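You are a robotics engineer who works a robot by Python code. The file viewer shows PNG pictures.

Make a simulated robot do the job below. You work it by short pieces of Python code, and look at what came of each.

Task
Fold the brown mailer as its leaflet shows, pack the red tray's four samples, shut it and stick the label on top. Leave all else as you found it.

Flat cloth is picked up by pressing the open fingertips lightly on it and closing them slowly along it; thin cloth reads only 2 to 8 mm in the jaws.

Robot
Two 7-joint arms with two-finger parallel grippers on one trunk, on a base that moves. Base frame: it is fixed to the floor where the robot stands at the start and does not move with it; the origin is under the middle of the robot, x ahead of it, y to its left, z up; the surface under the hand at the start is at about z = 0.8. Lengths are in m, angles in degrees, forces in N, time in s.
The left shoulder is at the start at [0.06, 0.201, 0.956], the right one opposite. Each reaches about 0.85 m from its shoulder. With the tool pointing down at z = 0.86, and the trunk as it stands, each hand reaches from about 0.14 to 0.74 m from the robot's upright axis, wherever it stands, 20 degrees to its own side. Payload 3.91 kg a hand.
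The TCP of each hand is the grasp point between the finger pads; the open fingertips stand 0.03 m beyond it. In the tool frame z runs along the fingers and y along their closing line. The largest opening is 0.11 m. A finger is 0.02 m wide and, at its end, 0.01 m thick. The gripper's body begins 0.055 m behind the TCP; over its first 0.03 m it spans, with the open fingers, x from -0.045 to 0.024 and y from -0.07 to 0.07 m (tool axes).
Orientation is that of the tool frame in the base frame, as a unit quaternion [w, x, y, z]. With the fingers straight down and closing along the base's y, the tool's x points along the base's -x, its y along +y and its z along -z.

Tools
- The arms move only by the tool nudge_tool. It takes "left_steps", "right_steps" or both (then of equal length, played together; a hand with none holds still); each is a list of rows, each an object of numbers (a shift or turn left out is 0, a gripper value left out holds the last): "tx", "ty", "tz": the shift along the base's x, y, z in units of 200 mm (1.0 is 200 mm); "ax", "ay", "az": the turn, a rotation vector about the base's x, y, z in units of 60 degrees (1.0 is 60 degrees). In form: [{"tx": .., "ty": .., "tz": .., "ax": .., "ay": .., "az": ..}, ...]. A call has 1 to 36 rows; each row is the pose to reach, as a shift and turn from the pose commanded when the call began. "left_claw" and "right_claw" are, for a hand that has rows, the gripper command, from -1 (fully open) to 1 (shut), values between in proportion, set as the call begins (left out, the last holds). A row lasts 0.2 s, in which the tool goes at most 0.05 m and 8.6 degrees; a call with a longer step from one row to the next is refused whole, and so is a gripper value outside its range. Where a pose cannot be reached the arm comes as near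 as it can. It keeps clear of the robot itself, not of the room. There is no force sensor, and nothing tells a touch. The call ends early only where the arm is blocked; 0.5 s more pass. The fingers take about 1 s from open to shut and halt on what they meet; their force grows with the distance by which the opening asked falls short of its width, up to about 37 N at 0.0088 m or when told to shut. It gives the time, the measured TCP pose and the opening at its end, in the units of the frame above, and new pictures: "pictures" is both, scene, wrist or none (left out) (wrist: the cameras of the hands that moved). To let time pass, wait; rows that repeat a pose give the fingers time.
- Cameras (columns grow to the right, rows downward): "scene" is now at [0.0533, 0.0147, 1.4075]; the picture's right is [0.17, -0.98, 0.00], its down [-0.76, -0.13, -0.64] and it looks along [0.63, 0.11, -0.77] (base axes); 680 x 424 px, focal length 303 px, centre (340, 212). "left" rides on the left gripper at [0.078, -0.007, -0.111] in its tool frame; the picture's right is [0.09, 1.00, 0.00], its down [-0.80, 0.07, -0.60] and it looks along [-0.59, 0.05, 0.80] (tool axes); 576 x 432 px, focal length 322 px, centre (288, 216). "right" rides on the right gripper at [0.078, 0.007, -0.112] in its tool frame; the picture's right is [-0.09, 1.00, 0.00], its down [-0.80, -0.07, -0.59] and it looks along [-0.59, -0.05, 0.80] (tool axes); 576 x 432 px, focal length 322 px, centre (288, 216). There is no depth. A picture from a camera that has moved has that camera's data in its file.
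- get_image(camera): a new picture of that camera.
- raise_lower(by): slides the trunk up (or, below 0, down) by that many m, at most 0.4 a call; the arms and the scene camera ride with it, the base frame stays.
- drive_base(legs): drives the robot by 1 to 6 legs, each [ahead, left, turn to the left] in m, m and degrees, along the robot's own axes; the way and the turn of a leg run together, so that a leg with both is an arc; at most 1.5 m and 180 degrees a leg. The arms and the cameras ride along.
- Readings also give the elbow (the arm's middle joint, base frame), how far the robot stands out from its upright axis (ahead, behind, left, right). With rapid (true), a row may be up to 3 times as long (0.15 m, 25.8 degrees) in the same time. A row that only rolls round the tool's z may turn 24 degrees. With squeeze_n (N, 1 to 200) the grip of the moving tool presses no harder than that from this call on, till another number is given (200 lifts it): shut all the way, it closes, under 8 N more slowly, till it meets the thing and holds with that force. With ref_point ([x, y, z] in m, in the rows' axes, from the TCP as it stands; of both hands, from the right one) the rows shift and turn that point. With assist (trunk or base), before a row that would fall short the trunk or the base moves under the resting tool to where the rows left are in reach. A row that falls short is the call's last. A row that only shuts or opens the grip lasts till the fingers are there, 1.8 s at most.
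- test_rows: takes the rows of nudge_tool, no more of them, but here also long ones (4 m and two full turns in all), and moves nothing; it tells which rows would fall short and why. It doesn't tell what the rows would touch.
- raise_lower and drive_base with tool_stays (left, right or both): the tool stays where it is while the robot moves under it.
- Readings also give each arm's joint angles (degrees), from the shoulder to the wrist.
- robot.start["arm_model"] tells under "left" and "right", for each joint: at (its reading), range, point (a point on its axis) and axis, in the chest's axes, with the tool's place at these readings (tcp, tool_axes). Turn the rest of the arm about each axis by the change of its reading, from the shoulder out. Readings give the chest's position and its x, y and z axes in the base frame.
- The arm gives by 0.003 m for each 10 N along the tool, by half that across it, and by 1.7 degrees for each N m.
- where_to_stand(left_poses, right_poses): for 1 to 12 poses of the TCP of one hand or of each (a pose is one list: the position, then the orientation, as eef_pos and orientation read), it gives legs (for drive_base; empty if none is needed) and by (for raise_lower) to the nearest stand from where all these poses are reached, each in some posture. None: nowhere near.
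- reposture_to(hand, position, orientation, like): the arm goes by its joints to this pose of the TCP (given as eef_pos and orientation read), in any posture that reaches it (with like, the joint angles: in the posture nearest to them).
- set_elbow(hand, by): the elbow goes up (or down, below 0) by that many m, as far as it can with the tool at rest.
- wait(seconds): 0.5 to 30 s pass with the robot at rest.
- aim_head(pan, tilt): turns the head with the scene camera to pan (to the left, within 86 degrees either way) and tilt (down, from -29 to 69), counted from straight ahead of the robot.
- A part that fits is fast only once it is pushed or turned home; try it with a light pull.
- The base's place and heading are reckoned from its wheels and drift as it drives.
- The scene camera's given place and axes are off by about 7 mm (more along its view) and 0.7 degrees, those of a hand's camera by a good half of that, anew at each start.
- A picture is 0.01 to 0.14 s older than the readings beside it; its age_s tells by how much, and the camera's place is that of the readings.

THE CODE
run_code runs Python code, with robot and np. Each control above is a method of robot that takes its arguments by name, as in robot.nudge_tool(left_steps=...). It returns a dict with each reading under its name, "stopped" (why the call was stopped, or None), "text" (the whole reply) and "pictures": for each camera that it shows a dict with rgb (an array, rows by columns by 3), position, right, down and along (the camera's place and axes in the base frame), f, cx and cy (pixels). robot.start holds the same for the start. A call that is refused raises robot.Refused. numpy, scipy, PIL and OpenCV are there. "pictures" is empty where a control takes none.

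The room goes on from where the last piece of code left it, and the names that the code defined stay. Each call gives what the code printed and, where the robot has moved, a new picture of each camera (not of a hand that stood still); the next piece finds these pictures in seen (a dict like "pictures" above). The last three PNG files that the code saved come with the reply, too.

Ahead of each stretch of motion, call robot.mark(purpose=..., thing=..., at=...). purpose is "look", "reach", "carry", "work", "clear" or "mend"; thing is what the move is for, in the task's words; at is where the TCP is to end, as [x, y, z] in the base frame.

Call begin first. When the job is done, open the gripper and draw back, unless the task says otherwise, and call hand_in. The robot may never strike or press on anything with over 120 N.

Request:
begin()

```text
The code runs in /workdir/runs/start0.
time: 0.0
left_eef_pos: [0.4984, 0.2596, 1.001]
left_orientation: [-0.002, 0.0, 1.0, 0.0]
left_opening: 0.1098
left_joint angles: [-4.4, 22.7, -0.2, 77.6, -20.1, 81.7, 7.4]
left_elbow: [0.1907, 0.2994, 1.2528]
right_eef_pos: [0.4379, -0.0752, 0.9607]
right_orientation: [-0.001, 0.0, 1.0, 0.0]
right_opening: 0.11
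right_joint angles: [-23.0, 25.9, 5.1, 92.4, -20.9, 72.5, 36.0]
right_elbow: [0.1952, -0.2501, 1.2604]
trunk travel left (down, up): [-0.4, 0.19]
robot x, y, heading: [0.0013, 0.0006, 0.2]
stands out: [0.543, 0.287, 0.364, 0.321]
chest position: [0.002, 0.0018, 0.9557]
chest axes: [[1.0, 0.0, -0.0019], [0.0, 1.0, -0.0004], [0.0019, 0.0004, 1.0]]
head pan, tilt: [10.0, 50.4]
at 0 s; pictures: scene, right, left
```

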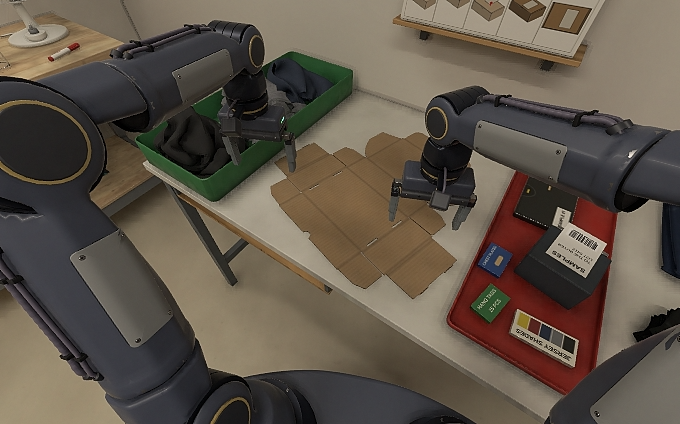

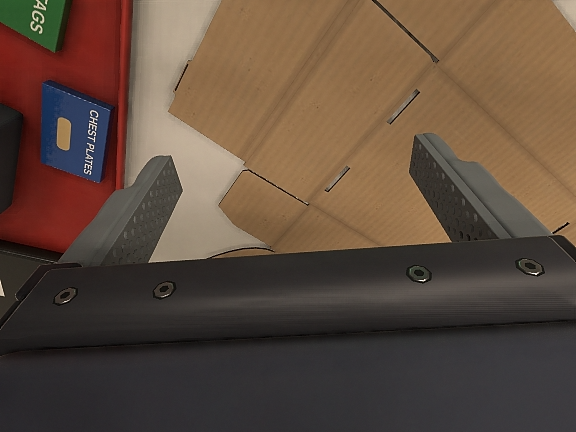

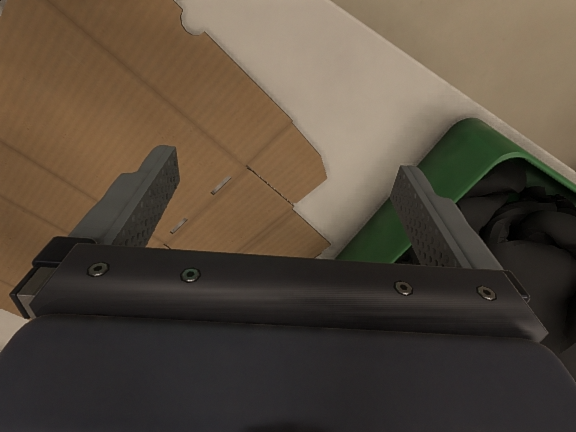

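```python
import numpy as np, cv2
from PIL import Image
print(robot.start.keys())
print({k:v for k,v in robot.start.items() if k not in('pictures','text')})
S0=robot.start['pictures']
for k,p in S0.items(): print(k,{a:b for a,b in p.items() if a!='rgb'})
def save(p,name,crop=None,s=2):
    im=Image.fromarray(p['rgb'] if isinstance(p,dict) else p)
    if crop: im=im.crop(crop)
    im=im.resize((int(im.width*s),int(im.height*s)),Image.LANCZOS); im.save(name)
save(S0['scene'],'s0.png',(240,100,640,420),3.5)
robot.mark(purpose="look",thing="leaflet",at=[0.4379,-0.0752,0.9607])
r=robot.aim_head(pan=-15,tilt=15)
print(r['text'])
A1=r['pictures']['scene']
save(A1,'a1.png',None,2)
```

```text
dict_keys(['stopped', 'text', 'time', 'left_eef_pos', 'left_orientation', 'left_opening', 'left_joint angles', 'left_elbow', 'right_eef_pos', 'right_orientation', 'right_opening', 'right_joint angles', 'right_elbow', 'trunk travel left (down, up)', 'robot x, y, heading', 'stands out', 'chest position', 'chest axes', 'head pan, tilt', 'pictures', 'arm_model'])
{'stopped': None, 'time': 0.0, 'left_eef_pos': [0.4984, 0.2596, 1.001], 'left_orientation': [-0.002, 0.0, 1.0, 0.0], 'left_opening': 0.1098, 'left_joint angles': [-4.4, 22.7, -0.2, 77.6, -20.1, 81.7, 7.4], 'left_elbow': [0.1907, 0.2994, 1.2528], 'right_eef_pos': [0.4379, -0.0752, 0.9607], 'right_orientation': [-0.001, 0.0, 1.0, 0.0], 'right_opening': 0.11, 'right_joint angles': [-23.0, 25.9, 5.1, 92.4, -20.9, 72.5, 36.0], 'right_elbow': [0.1952, -0.2501, 1.2604], 'trunk travel left (down, up)': [-0.4, 0.19], 'robot x, y, heading': [0.0013, 0.0006, 0.2], 'stands out': [0.543, 0.287, 0.364, 0.321], 'chest position': [0.002, 0.0018, 0.9557], 'chest axes': [[1.0, 0.0, -0.0019], [0.0, 1.0, -0.0004], [0.0019, 0.0004, 1.0]], 'head pan, tilt':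 [10.0, 50.4], 'arm_model': {'left': {'at': [-4.35, 22.67, -0.22, 77.6, -20.13, 81.72, 7.41], 'range': [[-129.0, 129.0], [-84.0, 118.0], [-147.0, 147.0], [2.0, 152.0], [-164.0, 164.0], [-115.0, 115.0], [-172.0, 172.0]], 'point': [[0.0585, 0.1459, -0.1508], [0.0582, 0.201, 0.0004], [0.097, 0.2303, 0.0894], [0.1875, 0.2986, 0.2971], [0.2855, 0.2859, 0.283], [0.4938, 0.2588, 0.253], [0.494, 0.2588, 0.183]], 'axis': [[-0.0018, 0.3425, 0.9395], [0.0765, 0.9368, -0.3414], [-0.3826, -0.2886, -0.8777], [0.0729, 0.9376, -0.3401], [-0.9817, 0.1276, 0.1413], [0.129, 0.9916, 0.0007], [-0.0029, -0.0003, 1.0]], 'slides': [False, False, False, False, False, False, False], 'tcp': [0.4944, 0.2589, 0.048], 'tool_axes': [[-1.0, 0.0, -0.0029], [0.0, 1.0, 0.0003], [0.0029, 0.0003, -1.0]]}, 'right': {'at': [-23.04, 25.95, 5.06, 92.43, -20.91, 72.53, 36.02], 'range': [[-129.0, 129.0], [-84.0, 118.0], [-147.0, 147.0], [2.0, 152.0], [-164.0, 164.0], [-115.0, 115.0], [-172.0, 172.0]], 'point': [[0.0585, -0.1465, -0.1509], [0.0582, -0.2018, 0.0003], [0.0988, -0.2168, 0.0919], [0.1937, -0.2517, 0.3059], [0.2708, -0.1957, 0.2761], [0.4347, -0.0767, 0.213], [0.4349, -0.0767, 0.143]], 'axis': [[0.0018, 0.3433, -0.9393], [-0.392, 0.8643, 0.3151], [0.4009, -0.1478, 0.9041], [-0.4636, 0.8185, 0.3394], [0.7725, 0.561, -0.2977], [-0.588, 0.8089, -0.0015], [0.003, 0.0003, -1.0]], 'slides': [False, False, False, False, False, False, False], 'tcp': [0.4353, -0.0766, 0.008], 'tool_axes': [[-1.0, 0.0001, -0.003], [0.0001, 1.0, 0.0003], [0.003, 0.0003, -1.0]]}}}
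scene {'position': array([0.0533, 0.0147, 1.4075]), 'right': array([ 0.1732, -0.9849,  0.    ]), 'down': array([-0.7601, -0.1337, -0.6359]), 'along': array([ 0.6263,  0.1101, -0.7718]), 'f': 302.7, 'cx': 340.0, 'cy': 212.0, 'age_s': 0.038}
right {'position': array([ 0.3616, -0.0693,  1.0734]), 'right': array([ 8.780e-02,  9.961e-01, -9.000e-04]), 'down': array([ 0.8014, -0.0701,  0.594 ]), 'along': array([ 0.5917, -0.0529, -0.8045]), 'f': 321.9, 'cx': 288.0, 'cy': 216.0, 'age_s': 0.023}
left {'position': array([0.4195, 0.2525, 1.1127]), 'right': array([-0.0893,  0.996 , -0.002 ]), 'down': array([0.801 , 0.073 , 0.5941]), 'along': array([ 0.5918,  0.0515, -0.8044]), 'f': 321.9, 'cx': 288.0, 'cy': 216.0, 'age_s': 0.033}
time: 1.4
left_eef_pos: [0.4985, 0.2598, 1.0012]
left_orientation: [-0.002, 0.0, 1.0, 0.0]
left_opening: 0.1098
left_joint angles: [-4.3, 22.7, -0.2, 77.5, -20.1, 81.8, 7.4]
left_elbow: [0.1907, 0.2994, 1.2528]
right_eef_pos: [0.4379, -0.075, 0.9611]
right_orientation: [-0.002, 0.0, 1.0, 0.0]
right_opening: 0.11
right_joint angles: [-23.1, 26.0, 5.1, 92.3, -20.9, 72.7, 36.0]
right_elbow: [0.1952, -0.2501, 1.2604]
trunk travel left (down, up): [-0.4, 0.19]
robot x, y, heading: [0.0013, 0.0006, 0.2]
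stands out: [0.543, 0.287, 0.364, 0.321]
chest position: [0.002, 0.0018, 0.9557]
chest axes: [[1.0, 0.0, -0.0019], [0.0, 1.0, -0.0004], [0.0019, 0.0004, 1.0]]
head pan, tilt: [-15.0, 14.9]
at 1 s; pictures: scene, s0.png, a1.png
```

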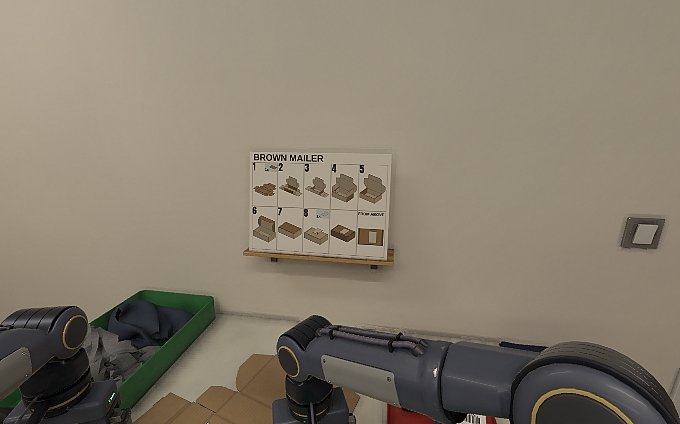

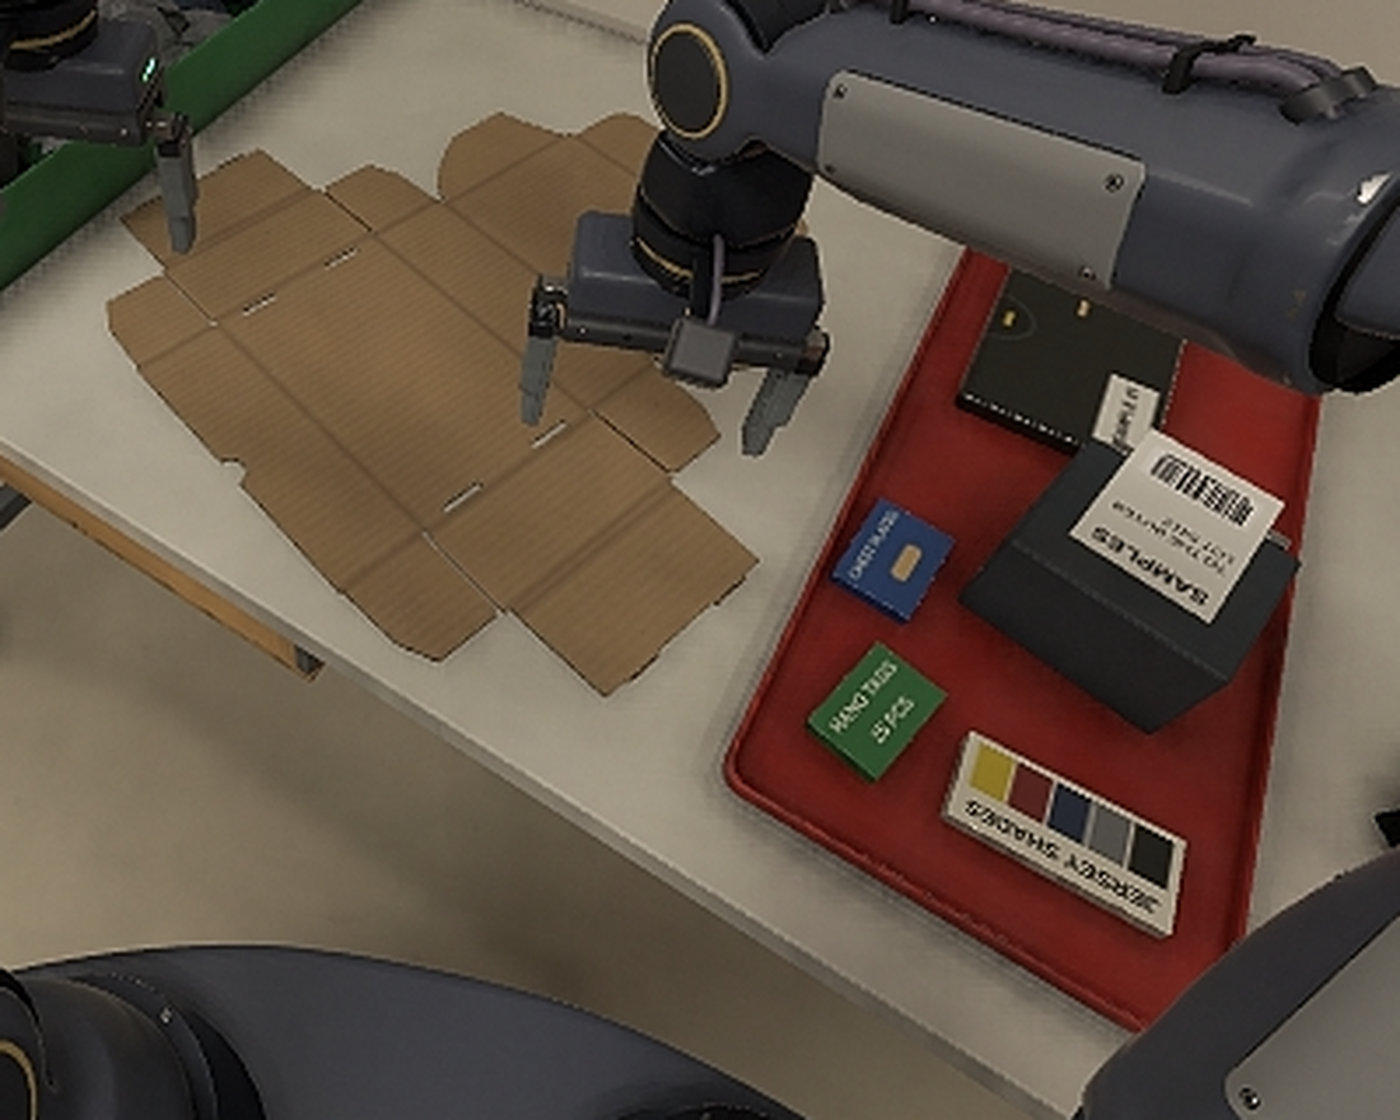

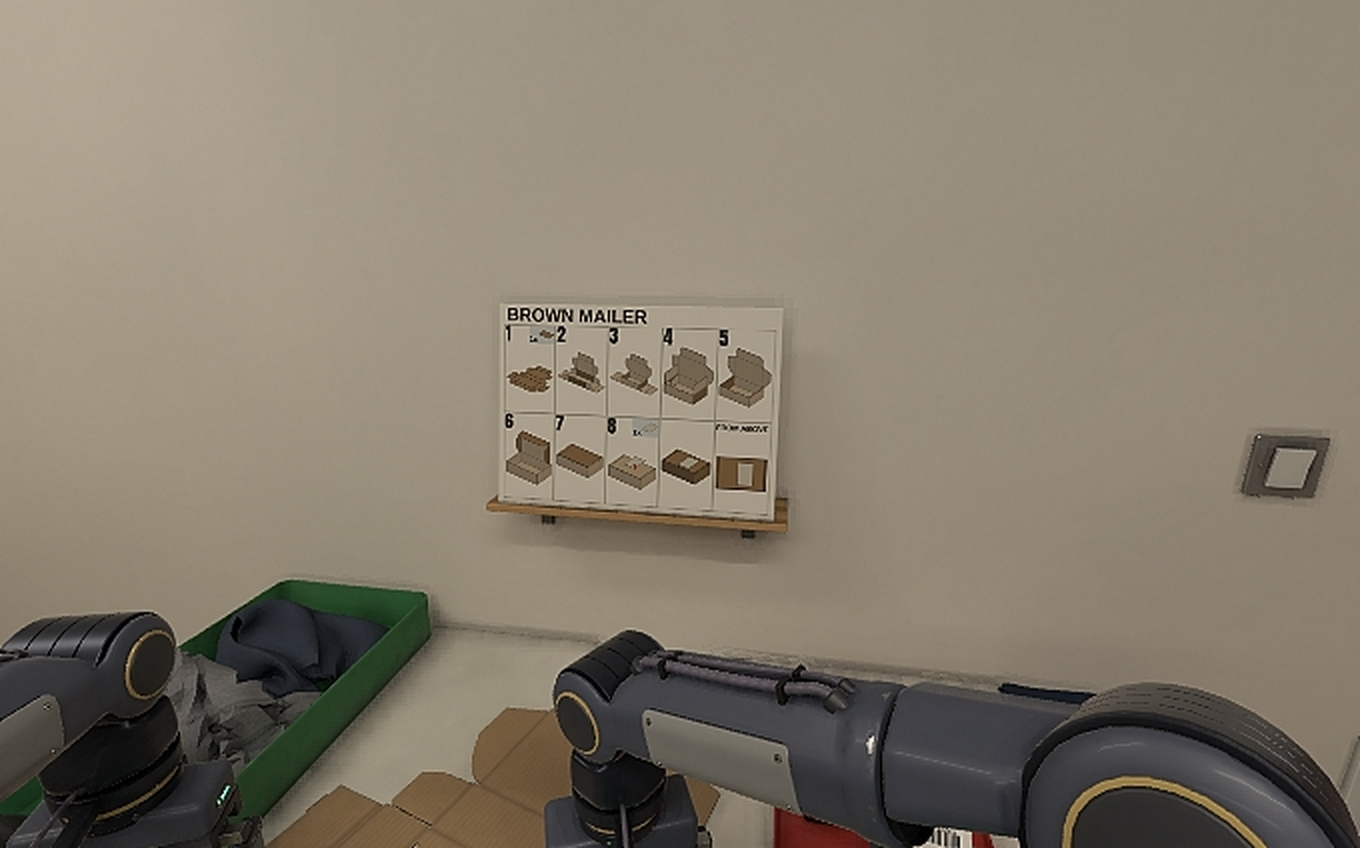

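```python
ims=[robot.get_image(camera='scene')['pictures']['scene']['rgb'].astype(float) for i in range(8)]
m=np.mean(ims,0).astype(np.uint8)
save(m,'a1.png',(245,148,398,262),10)
```

```text
at 1 s; pictures: a1.png
```

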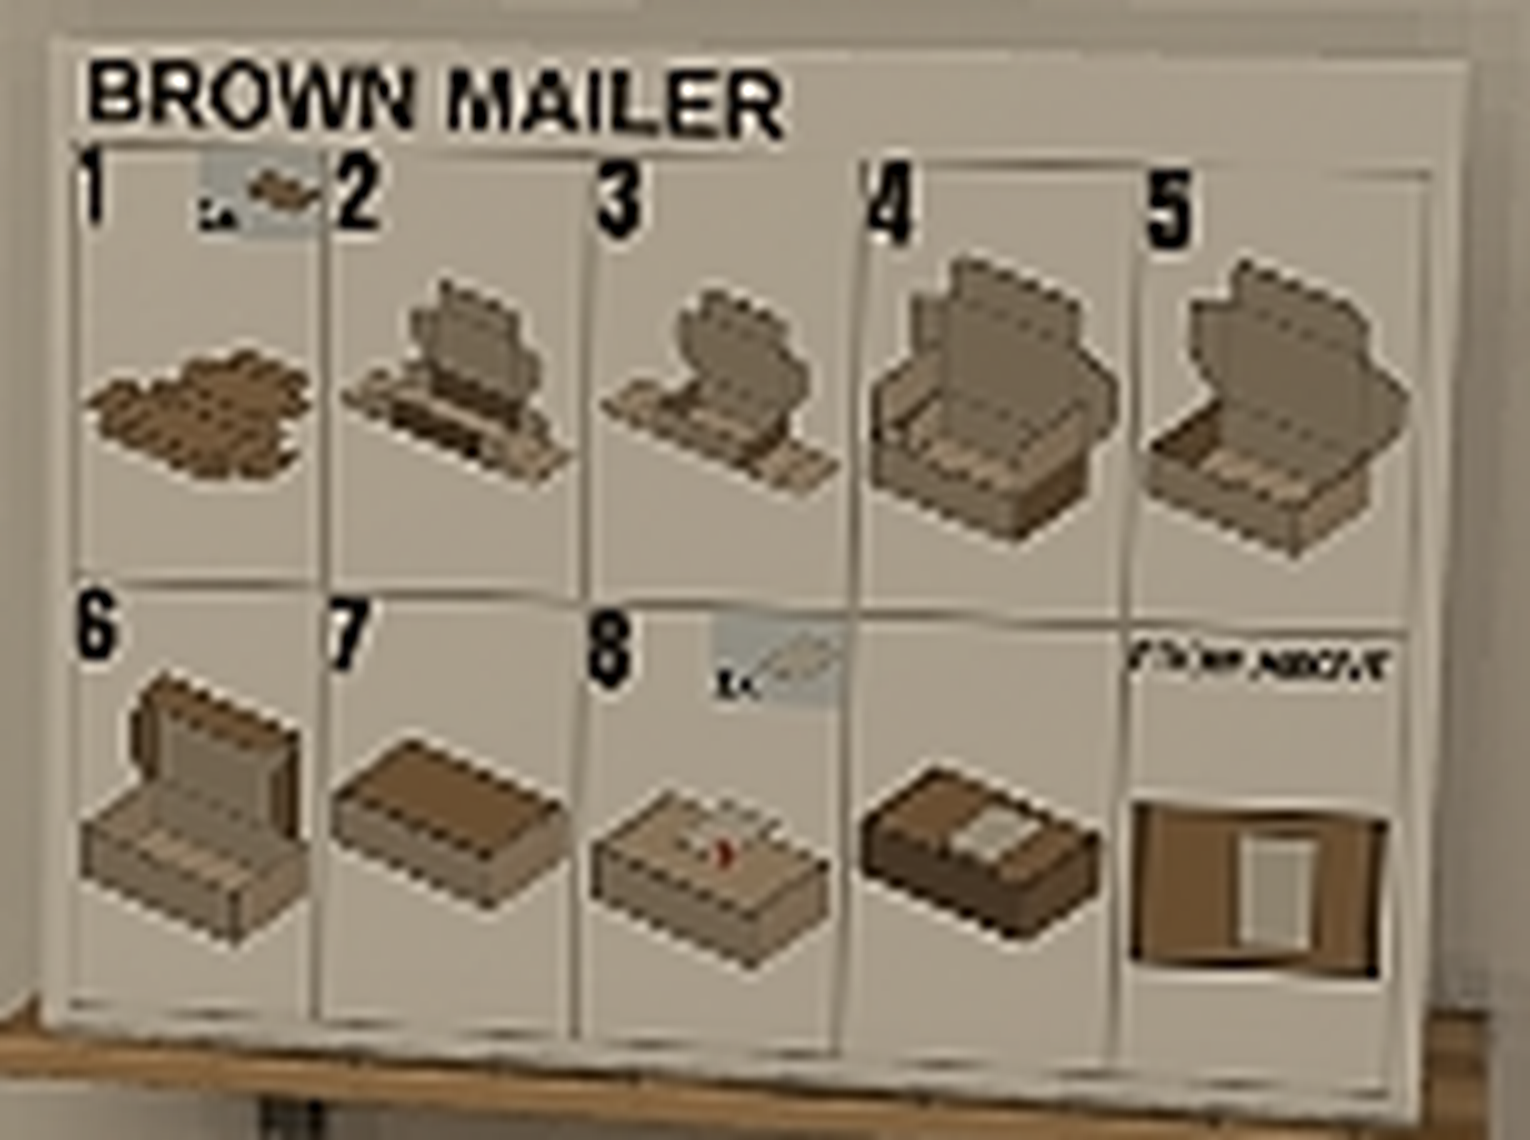

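```python
robot.mark(purpose="look",thing="brown mailer",at=[0.4379,-0.0752,0.9607])
r=robot.aim_head(pan=-5,tilt=52)
def avg(cam,n=4):
    ps=[robot.get_image(camera=cam)['pictures'][cam] for i in range(n)]
    p=dict(ps[-1]); p['rgb']=np.mean([q['rgb'].astype(float) for q in ps],0).round().astype(np.uint8); return p
def ray(p,u,v):
    d=np.array(p['along'])+np.array(p['right'])*(u-p['cx'])/p['f']+np.array(p['down'])*(v-p['cy'])/p['f']
    return np.array(p['position']),d/np.linalg.norm(d)
def onz(p,u,v,z):
    o,d=ray(p,u,v); return o+d*(z-o[2])/d[2]
def proj(p,X):
    X=np.asarray(X,float)-p['position']
    a=X@p['along']
    return np.stack([p['cx']+p['f']*(X@p['right'])/a,p['cy']+p['f']*(X@p['down'])/a],-1)
def tri(obs):
    A=np.zeros((3,3));b=np.zeros(3)
    for p,u,v in obs:
        o,d=ray(p,u,v);M=np.eye(3)-np.outer(d,d);A+=M;b+=M@o
    X=np.linalg.solve(A,b)
    return X,[np.round(proj(p,X)-[u,v],1) for p,u,v in obs]
def rect(p,z,x0,x1,y0,y1,res=0.0005):
    xs=np.arange(x1,x0,-res);ys=np.arange(y1,y0,-res)
    X,Y=np.meshgrid(xs,ys,indexing='ij')
    uv=proj(p,np.stack([X,Y,np.full_like(X,z)],-1)).astype(np.float32)
    return cv2.remap(p['rgb'],uv[...,0],uv[...,1],cv2.INTER_CUBIC)
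B0=avg('scene');R0=avg('right');L0=avg('left')
save(B0,'b0.png',None,2.5);save(R0,'r0.png',(0,0,576,300),3);save(L0,'l0.png',(0,0,576,300),3)
```

```text
at 3 s; pictures: scene, b0.png, r0.png, l0.png
```

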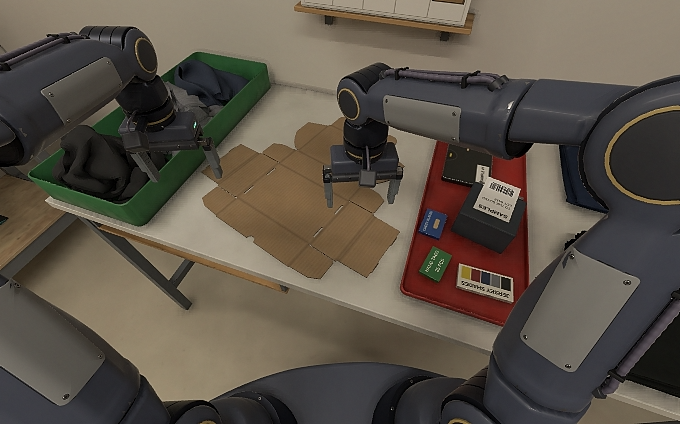

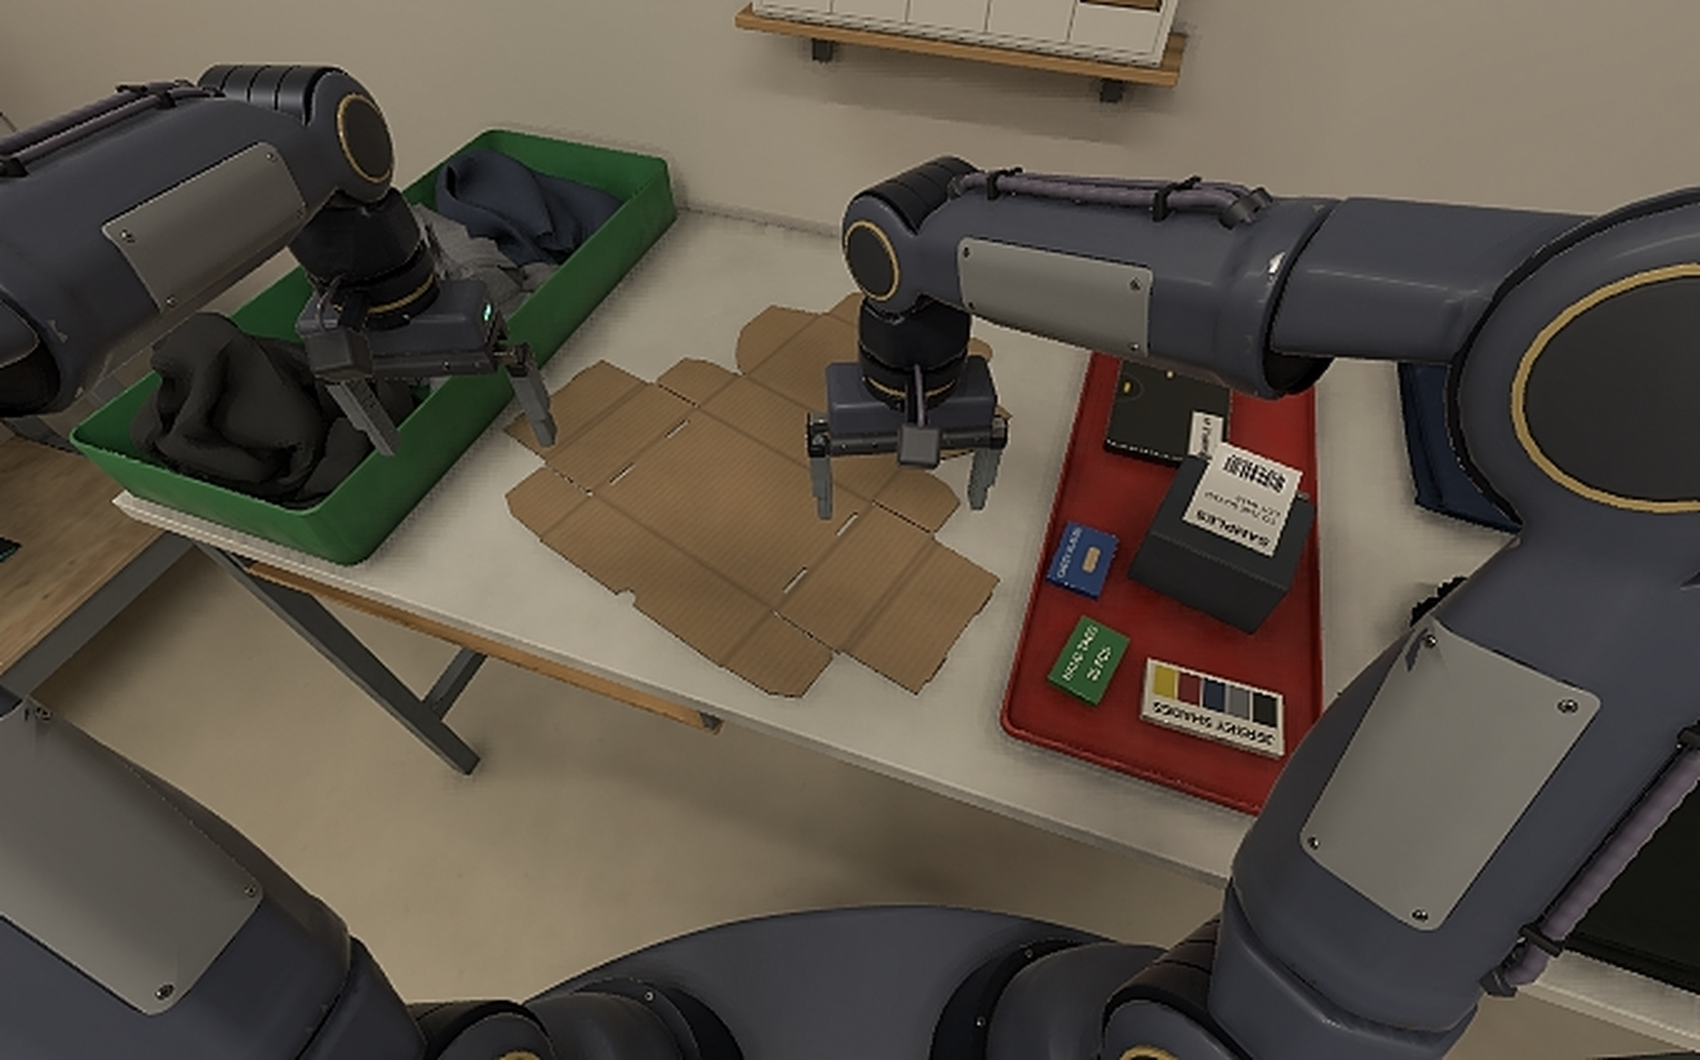

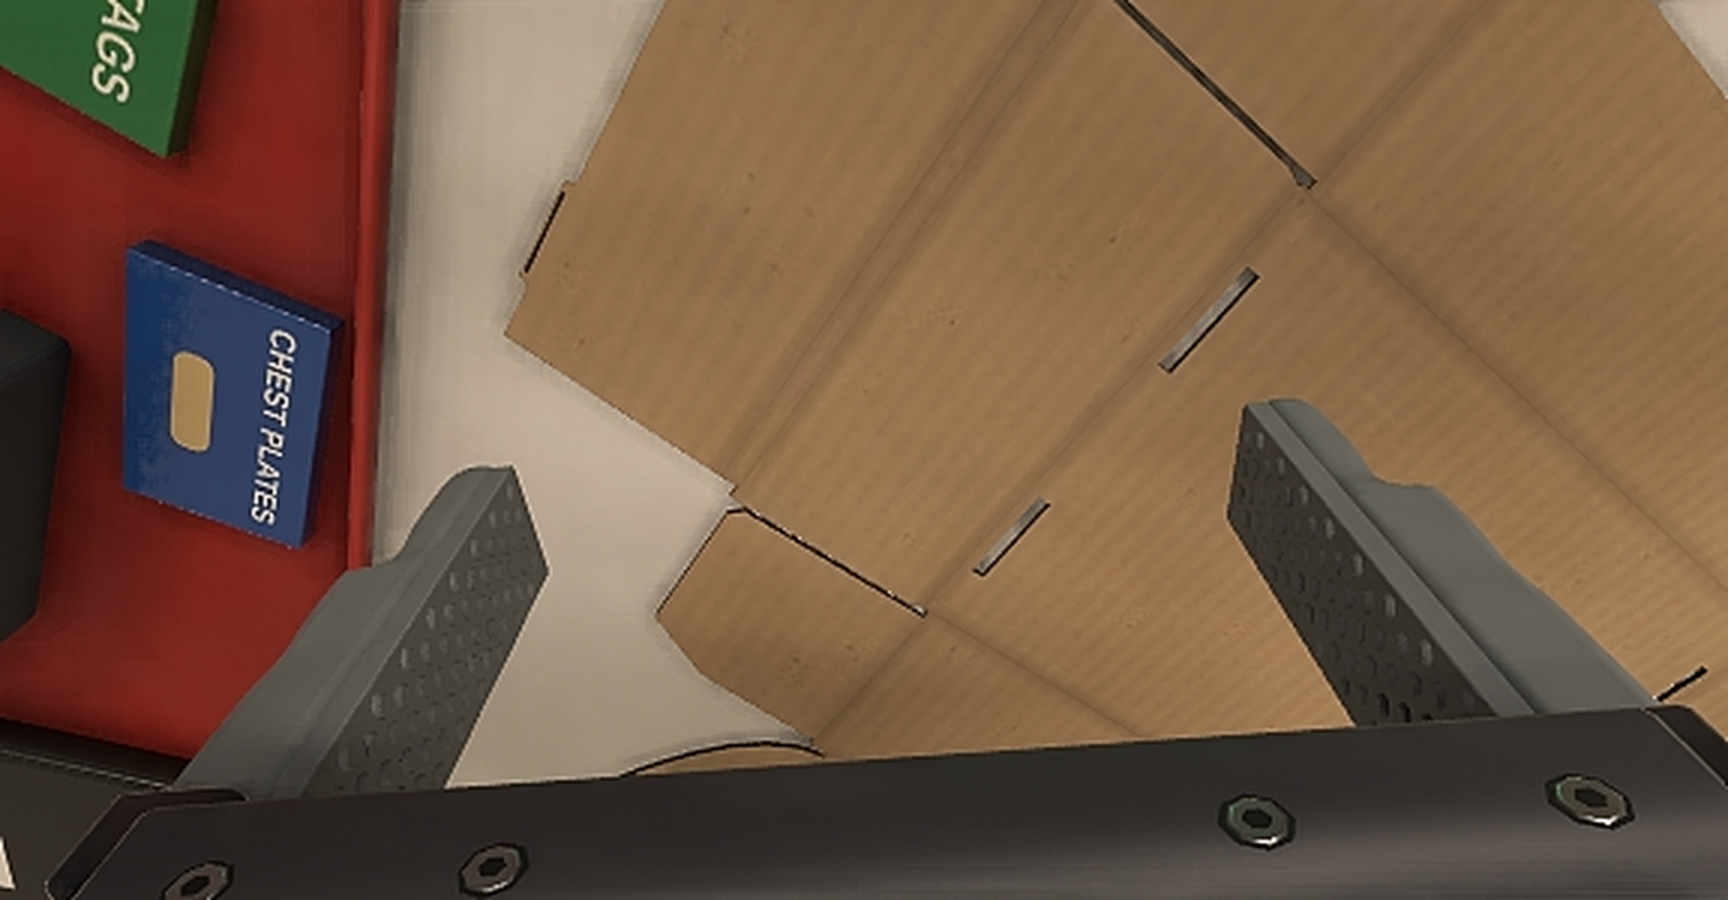

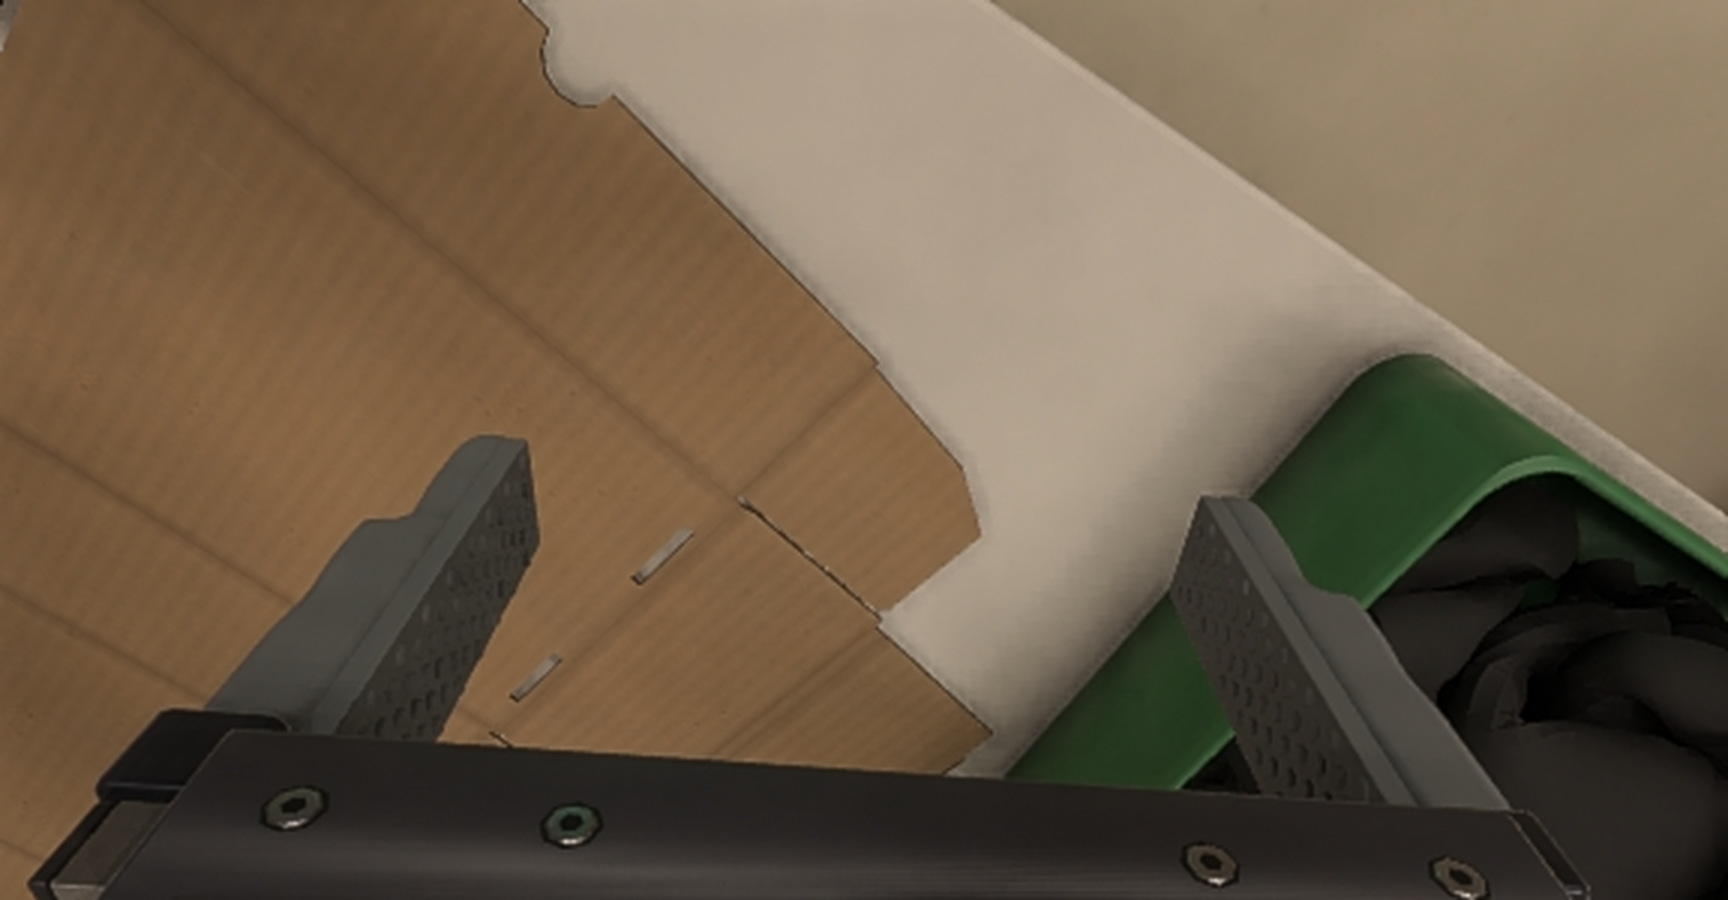

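```python
def rect(p,z,x0,x1,y0,y1,res=0.0005):
    xs=np.arange(x1,x0,-res);ys=np.arange(y1,y0,-res)
    X,Y=np.meshgrid(xs,ys,indexing='ij')
    uv=(proj(p,np.stack([X,Y,np.full_like(X,z)],-1))-0.5).astype(np.float32)
    return cv2.remap(p['rgb'],uv[...,0],uv[...,1],cv2.INTER_CUBIC)
b=lambda u,v:(B0,u/2.5,v/2.5); rr=lambda u,v:(R0,u/3,v/3); ll=lambda u,v:(L0,u/3,v/3)
for n,o in dict(FR=[b(777,613),rr(1308,184)],BR=[b(874,501),rr(925,612)],slotR1=[b(796,580),rr(1209,320)],slotR2=[b(848,524),rr(1012,537)],
   innerBR=[b(999,580),rr(504,333)],earBR=[b(960,502),rr(657,612)],
   FL=[b(592,493),ll(742,499)],slotL1=[b(622,473),ll(663,556)],slotL2=[b(678,428),ll(535,678)],innerFL=[b(505,431),ll(993,733)],earFL=[b(505,495),ll(980,538)],BL=[b(697,406),ll(492,733),rr(1704,669)]).items():
    X,e=tri(o);print(n,X.round(4),e)
Image.fromarray(rect(B0,0.8,0.15,0.95,-0.55,0.55,0.0007)).save('top.png')
```

```text
FR [0.416  0.0283 0.8276] [array([-0.6, -0.6]), array([-2.1, -1.8])]
BR [ 0.4944 -0.0668  0.8793] [array([-0.2, -0.2]), array([-0.8, -0.7])]
slotR1 [0.4452 0.0086 0.8329] [array([-0.1, -0.1]), array([-0.5, -0.4])]
slotR2 [ 0.4902 -0.0426  0.8536] [array([-0.2, -0.3]), array([-0.8, -0.8])]
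innerBR [ 0.4416 -0.1792  0.8103] [array([-1.4,  0.8]), array([-4.2,  2.2])]
earBR [ 0.5327 -0.1561  0.818 ] [array([-1.7,  1.2]), array([-4.6,  3. ])]
FL [0.5902 0.2201 0.8017] [array([-0.9,  1.5]), array([-2.6,  3.4])]
slotL1 [0.6176 0.1912 0.8003] [array([-0.6,  1.4]), array([-1.9,  3.1])]
slotL2 [0.686  0.135  0.7955] [array([-0.2,  1.5]), array([-1.2,  3.1])]
innerFL [0.6983 0.3314 0.7958] [array([-0.7,  1.4]), array([-1.8,  2.7])]
earFL [0.5936 0.3079 0.8065] [array([-0.8,  0.8]), array([-2. ,  1.6])]
BL [0.5895 0.1336 0.8888] [array([-16.3,  10.7]), array([-32.1, -34.9]), array([-17.9,  62.1])]
at 3 s; pictures: top.png
```

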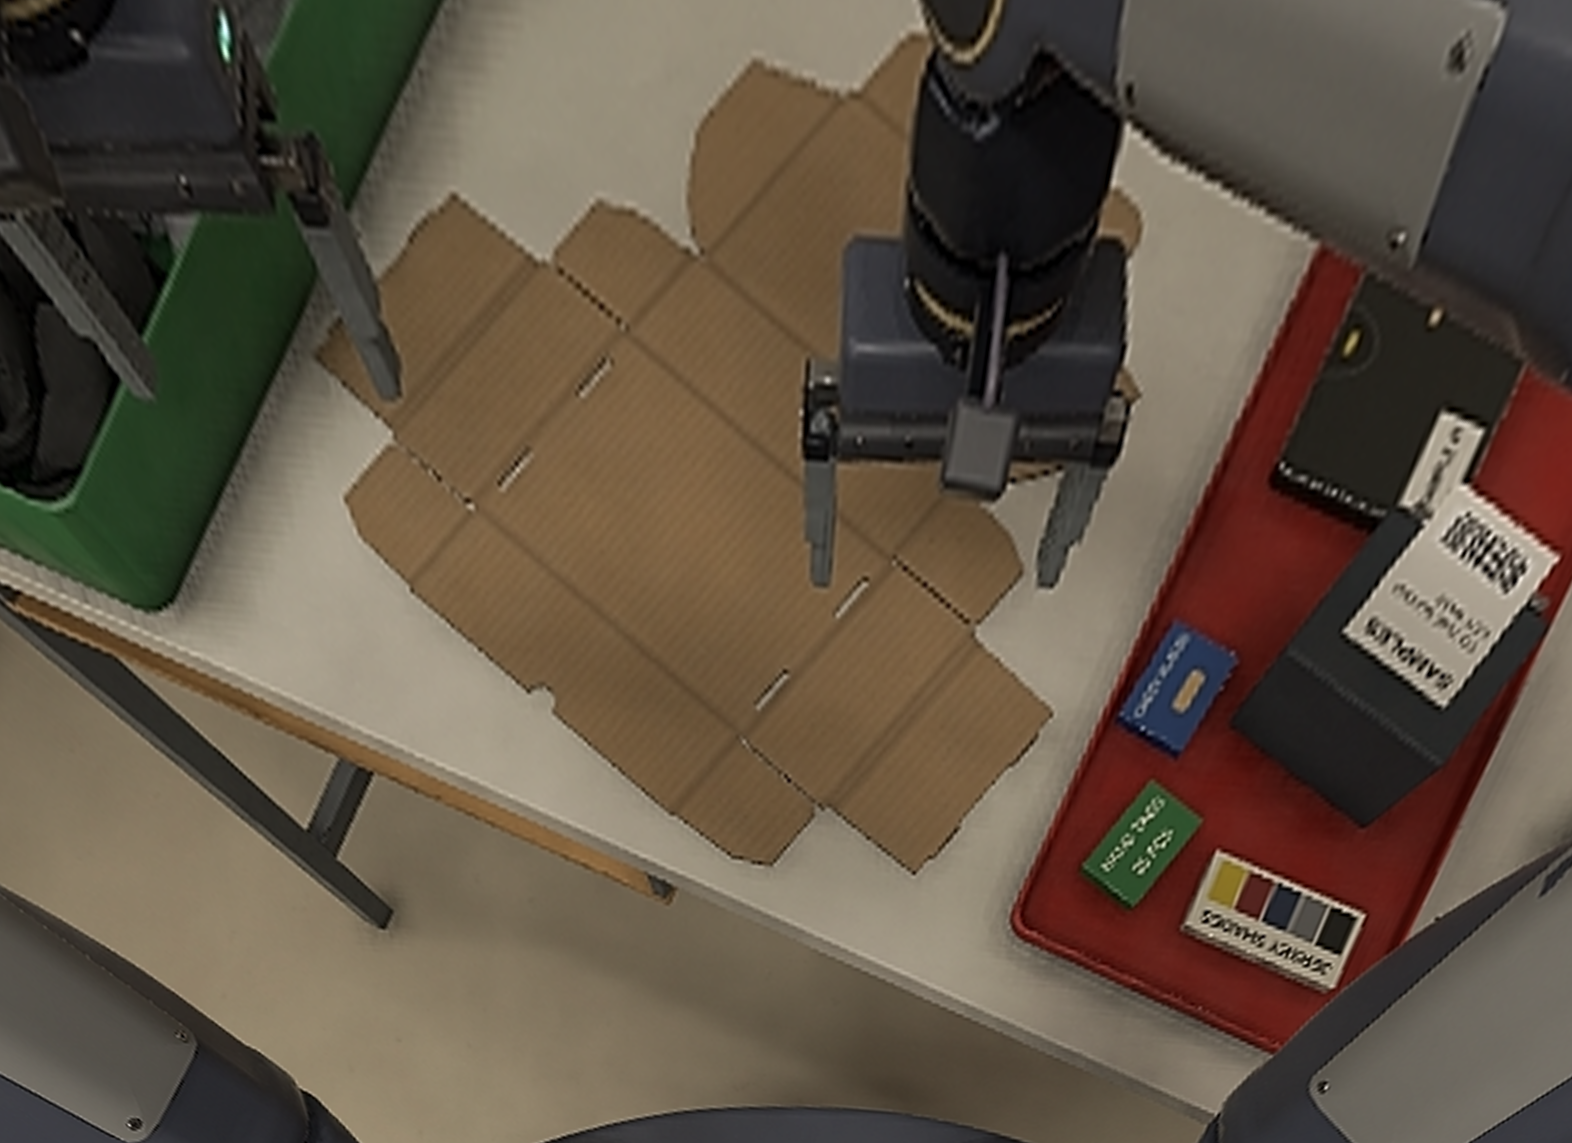

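```python
print('foot',onz(B0,472/2.5,770/2.5,0), 'base front',[onz(B0,u/2.5,v/2.5,0.3).round(3) for u,v in[(900,907),(530,1000),(1160,945)]])
robot.mark(purpose="look",thing="floor beside the table",at=[0.4379,-0.0752,0.9607])
r=robot.aim_head(pan=70,tilt=62)
A2=r['pictures']['scene'];save(A2,'a2.png',None,2)
im=rect(R0,0.803,0.36,0.62,-0.22,0.12,0.00022);Image.fromarray(im).save('top.png')
```

```text
foot [0.63549543 0.65820298 0.        ] base front [array([ 0.271, -0.093,  0.3  ]), array([0.206, 0.38 , 0.3  ]), array([ 0.197, -0.424,  0.3  ])]
at 5 s; pictures: scene, a2.png, top.png
```

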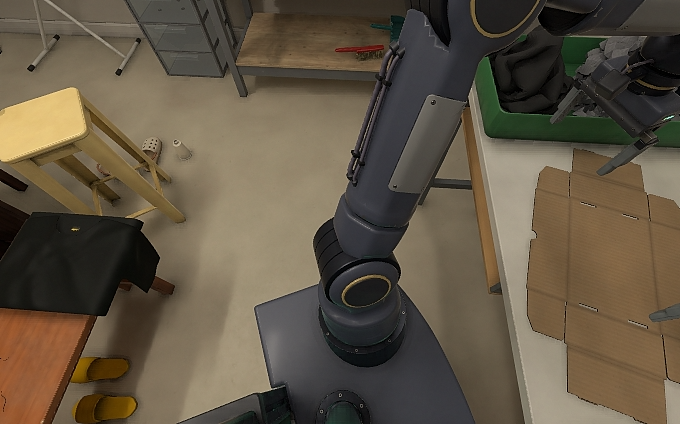

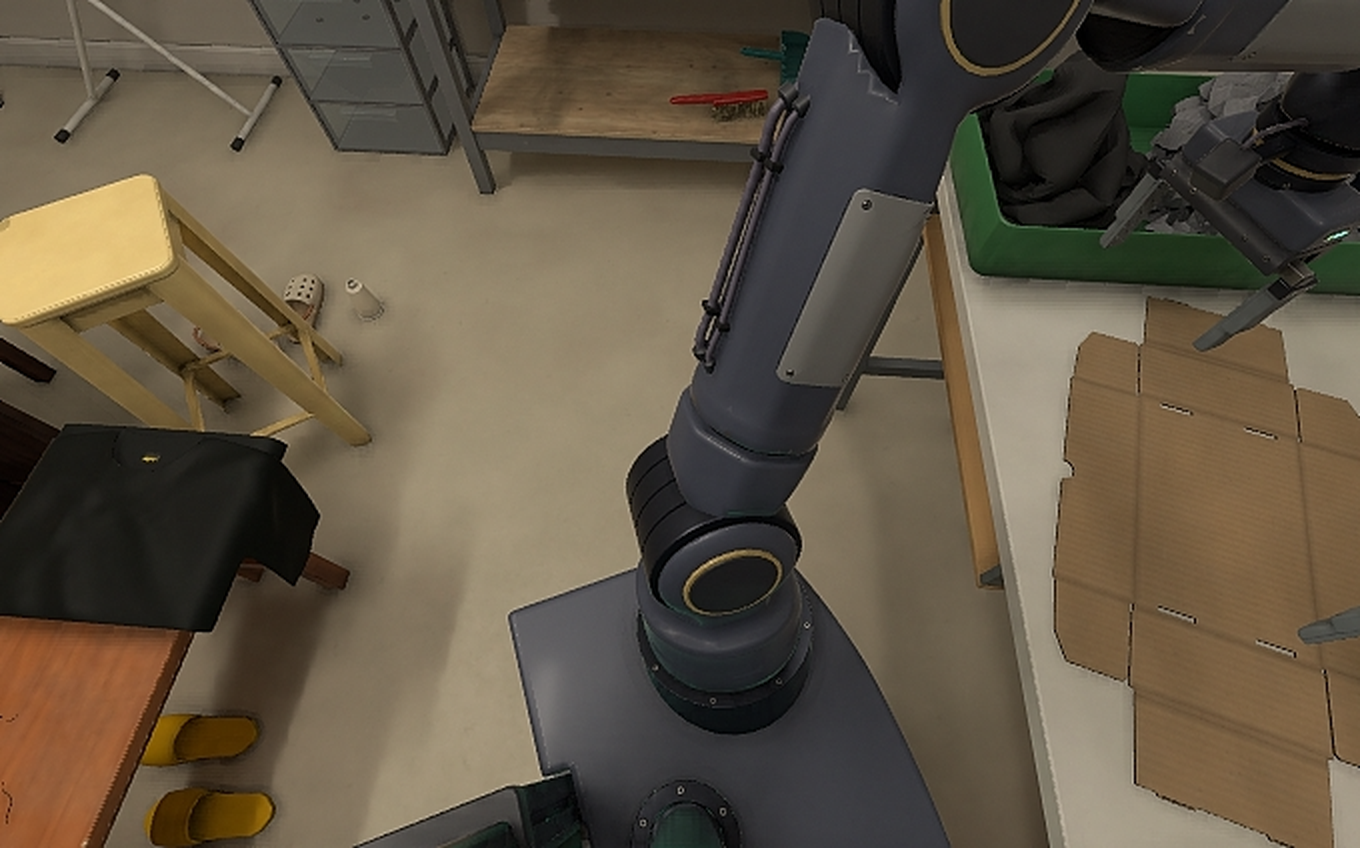

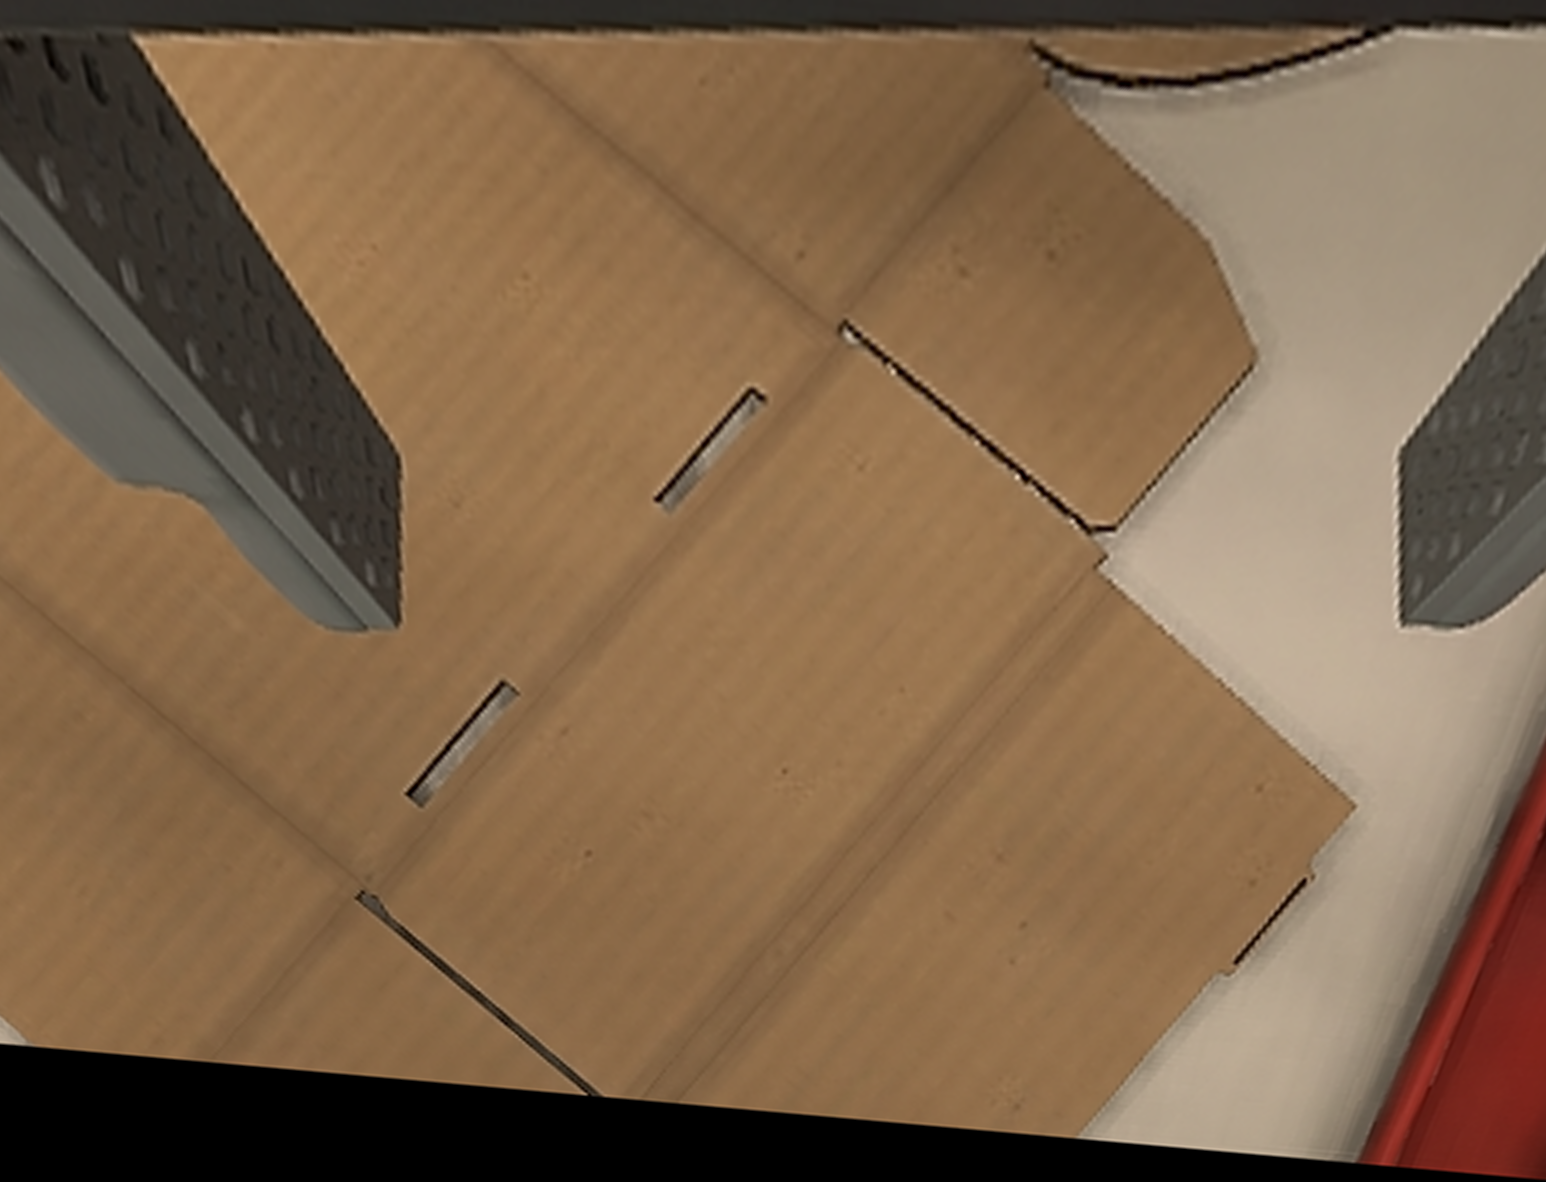

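```python
for n,(u,v,z) in dict(stool=(360,440,0),chair=(340,585,0),chairseat=(318,515,0.45),cone=(365,312,0),slip=(272,805,0),tleg=(842,408,0),bench=(487,190,0),otable=(195,632,0.6),
  p1=(512,612,.77),p2=(640,568,.77),p3=(800,575,.77),p4=(880,700,.77),p5=(947,848,.77),e1=(1055,848,.8),e2=(945,230,.8),dr1=(978,585,.72),dr2=(925,220,.72)).items():
    print(n,onz(A2,u/2,v/2,z).round(3))
print([onz(B0,u/2.5,v/2.5,0.77).round(3) for u,v in[(900,907),(530,1000),(1160,945)]])
a=lambda u,v:(A2,u/2,v/2)
for n,o in dict(FR=[a(1131,604),rr(1308,184)],slotR1=[a(1176,615),rr(1209,320)],slotR2=[a(1275,649),rr(1012,537)],
   slotL1=[a(1176,409),ll(663,556)],slotL2=[a(1260,433),ll(535,678)],innerFL=[a(1148,297),ll(993,733)]).items():
    X,e=tri(o);print(n,X.round(4),e,[onz(p,u,v,0.802).round(4) for p,u,v in o])
for n,o in dict(FR=[b(777,613)],slotR1=[b(796,580)],slotR2=[b(848,524)],slotL1=[b(622,473)],slotL2=[b(678,428)]).items():
    print(n,[onz(p,u,v,0.802).round(4) for p,u,v in o])
```

```text
stool [-0.542  0.999  0.   ]
chair [-0.625  0.635  0.   ]
chairseat [-0.448  0.58   0.45 ]
cone [-0.484  1.417  0.   ]
slip [-0.79   0.241  0.   ]
tleg [0.665 0.659 0.   ]
bench [-0.051  1.794  0.   ]
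otable [-0.534  0.391  0.6  ]
p1 [-0.123  0.233  0.77 ]
p2 [0.012 0.232 0.77 ]
p3 [0.164 0.168 0.77 ]
p4 [0.184 0.036 0.77 ]
p5 [ 0.182 -0.084  0.77 ]
e1 [ 0.255 -0.107  0.8  ]
e2 [0.535 0.515 0.8  ]
dr1 [0.357 0.1   0.72 ]
dr2 [0.59  0.605 0.72 ]
[array([ 0.178, -0.056,  0.77 ]), array([0.141, 0.216, 0.77 ]), array([ 0.136, -0.246,  0.77 ])]
FR [0.4181 0.0307 0.8287] [array([-0.2,  0.8]), array([1.5, 1.5])] [array([0.4396, 0.0302, 0.802 ]), array([0.4231, 0.0402, 0.802 ])]
slotR1 [0.4462 0.0097 0.8335] [array([-0.2,  0.6]), array([1., 1.])] [array([0.4727, 0.0073, 0.802 ]), array([0.4563, 0.019 , 0.802 ])]
slotR2 [ 0.4965 -0.0405  0.8453] [array([-0.1,  0.4]), array([0.6, 0.6])] [array([ 0.5369, -0.0483,  0.802 ]), array([ 0.5212, -0.0356,  0.802 ])]
slotL1 [0.6134 0.1901 0.8099] [array([-4. , -0.4]), array([-4.6,  4.3])] [array([0.6295, 0.1878, 0.802 ]), array([0.6122, 0.1938, 0.802 ])]
slotL2 [0.6831 0.1348 0.803 ] [array([-4.7,  0.3]), array([-3.4,  5. ])] [array([0.6945, 0.1321, 0.802 ]), array([0.6754, 0.1395, 0.802 ])]
innerFL [0.6609 0.3173 0.838 ] [array([-2.9, -1. ]), array([-4.9,  2.3])] [array([0.7089, 0.3286, 0.802 ]), array([0.6879, 0.3314, 0.802 ])]
FR [array([0.4304, 0.0284, 0.802 ])]
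slotR1 [array([0.466 , 0.0092, 0.802 ])]
slotR2 [array([ 0.5302, -0.0466,  0.802 ])]
slotL1 [array([0.621 , 0.1895, 0.802 ])]
slotL2 [array([0.685 , 0.1331, 0.802 ])]
at 5 s; pictures: none, as the robot has not moved
```

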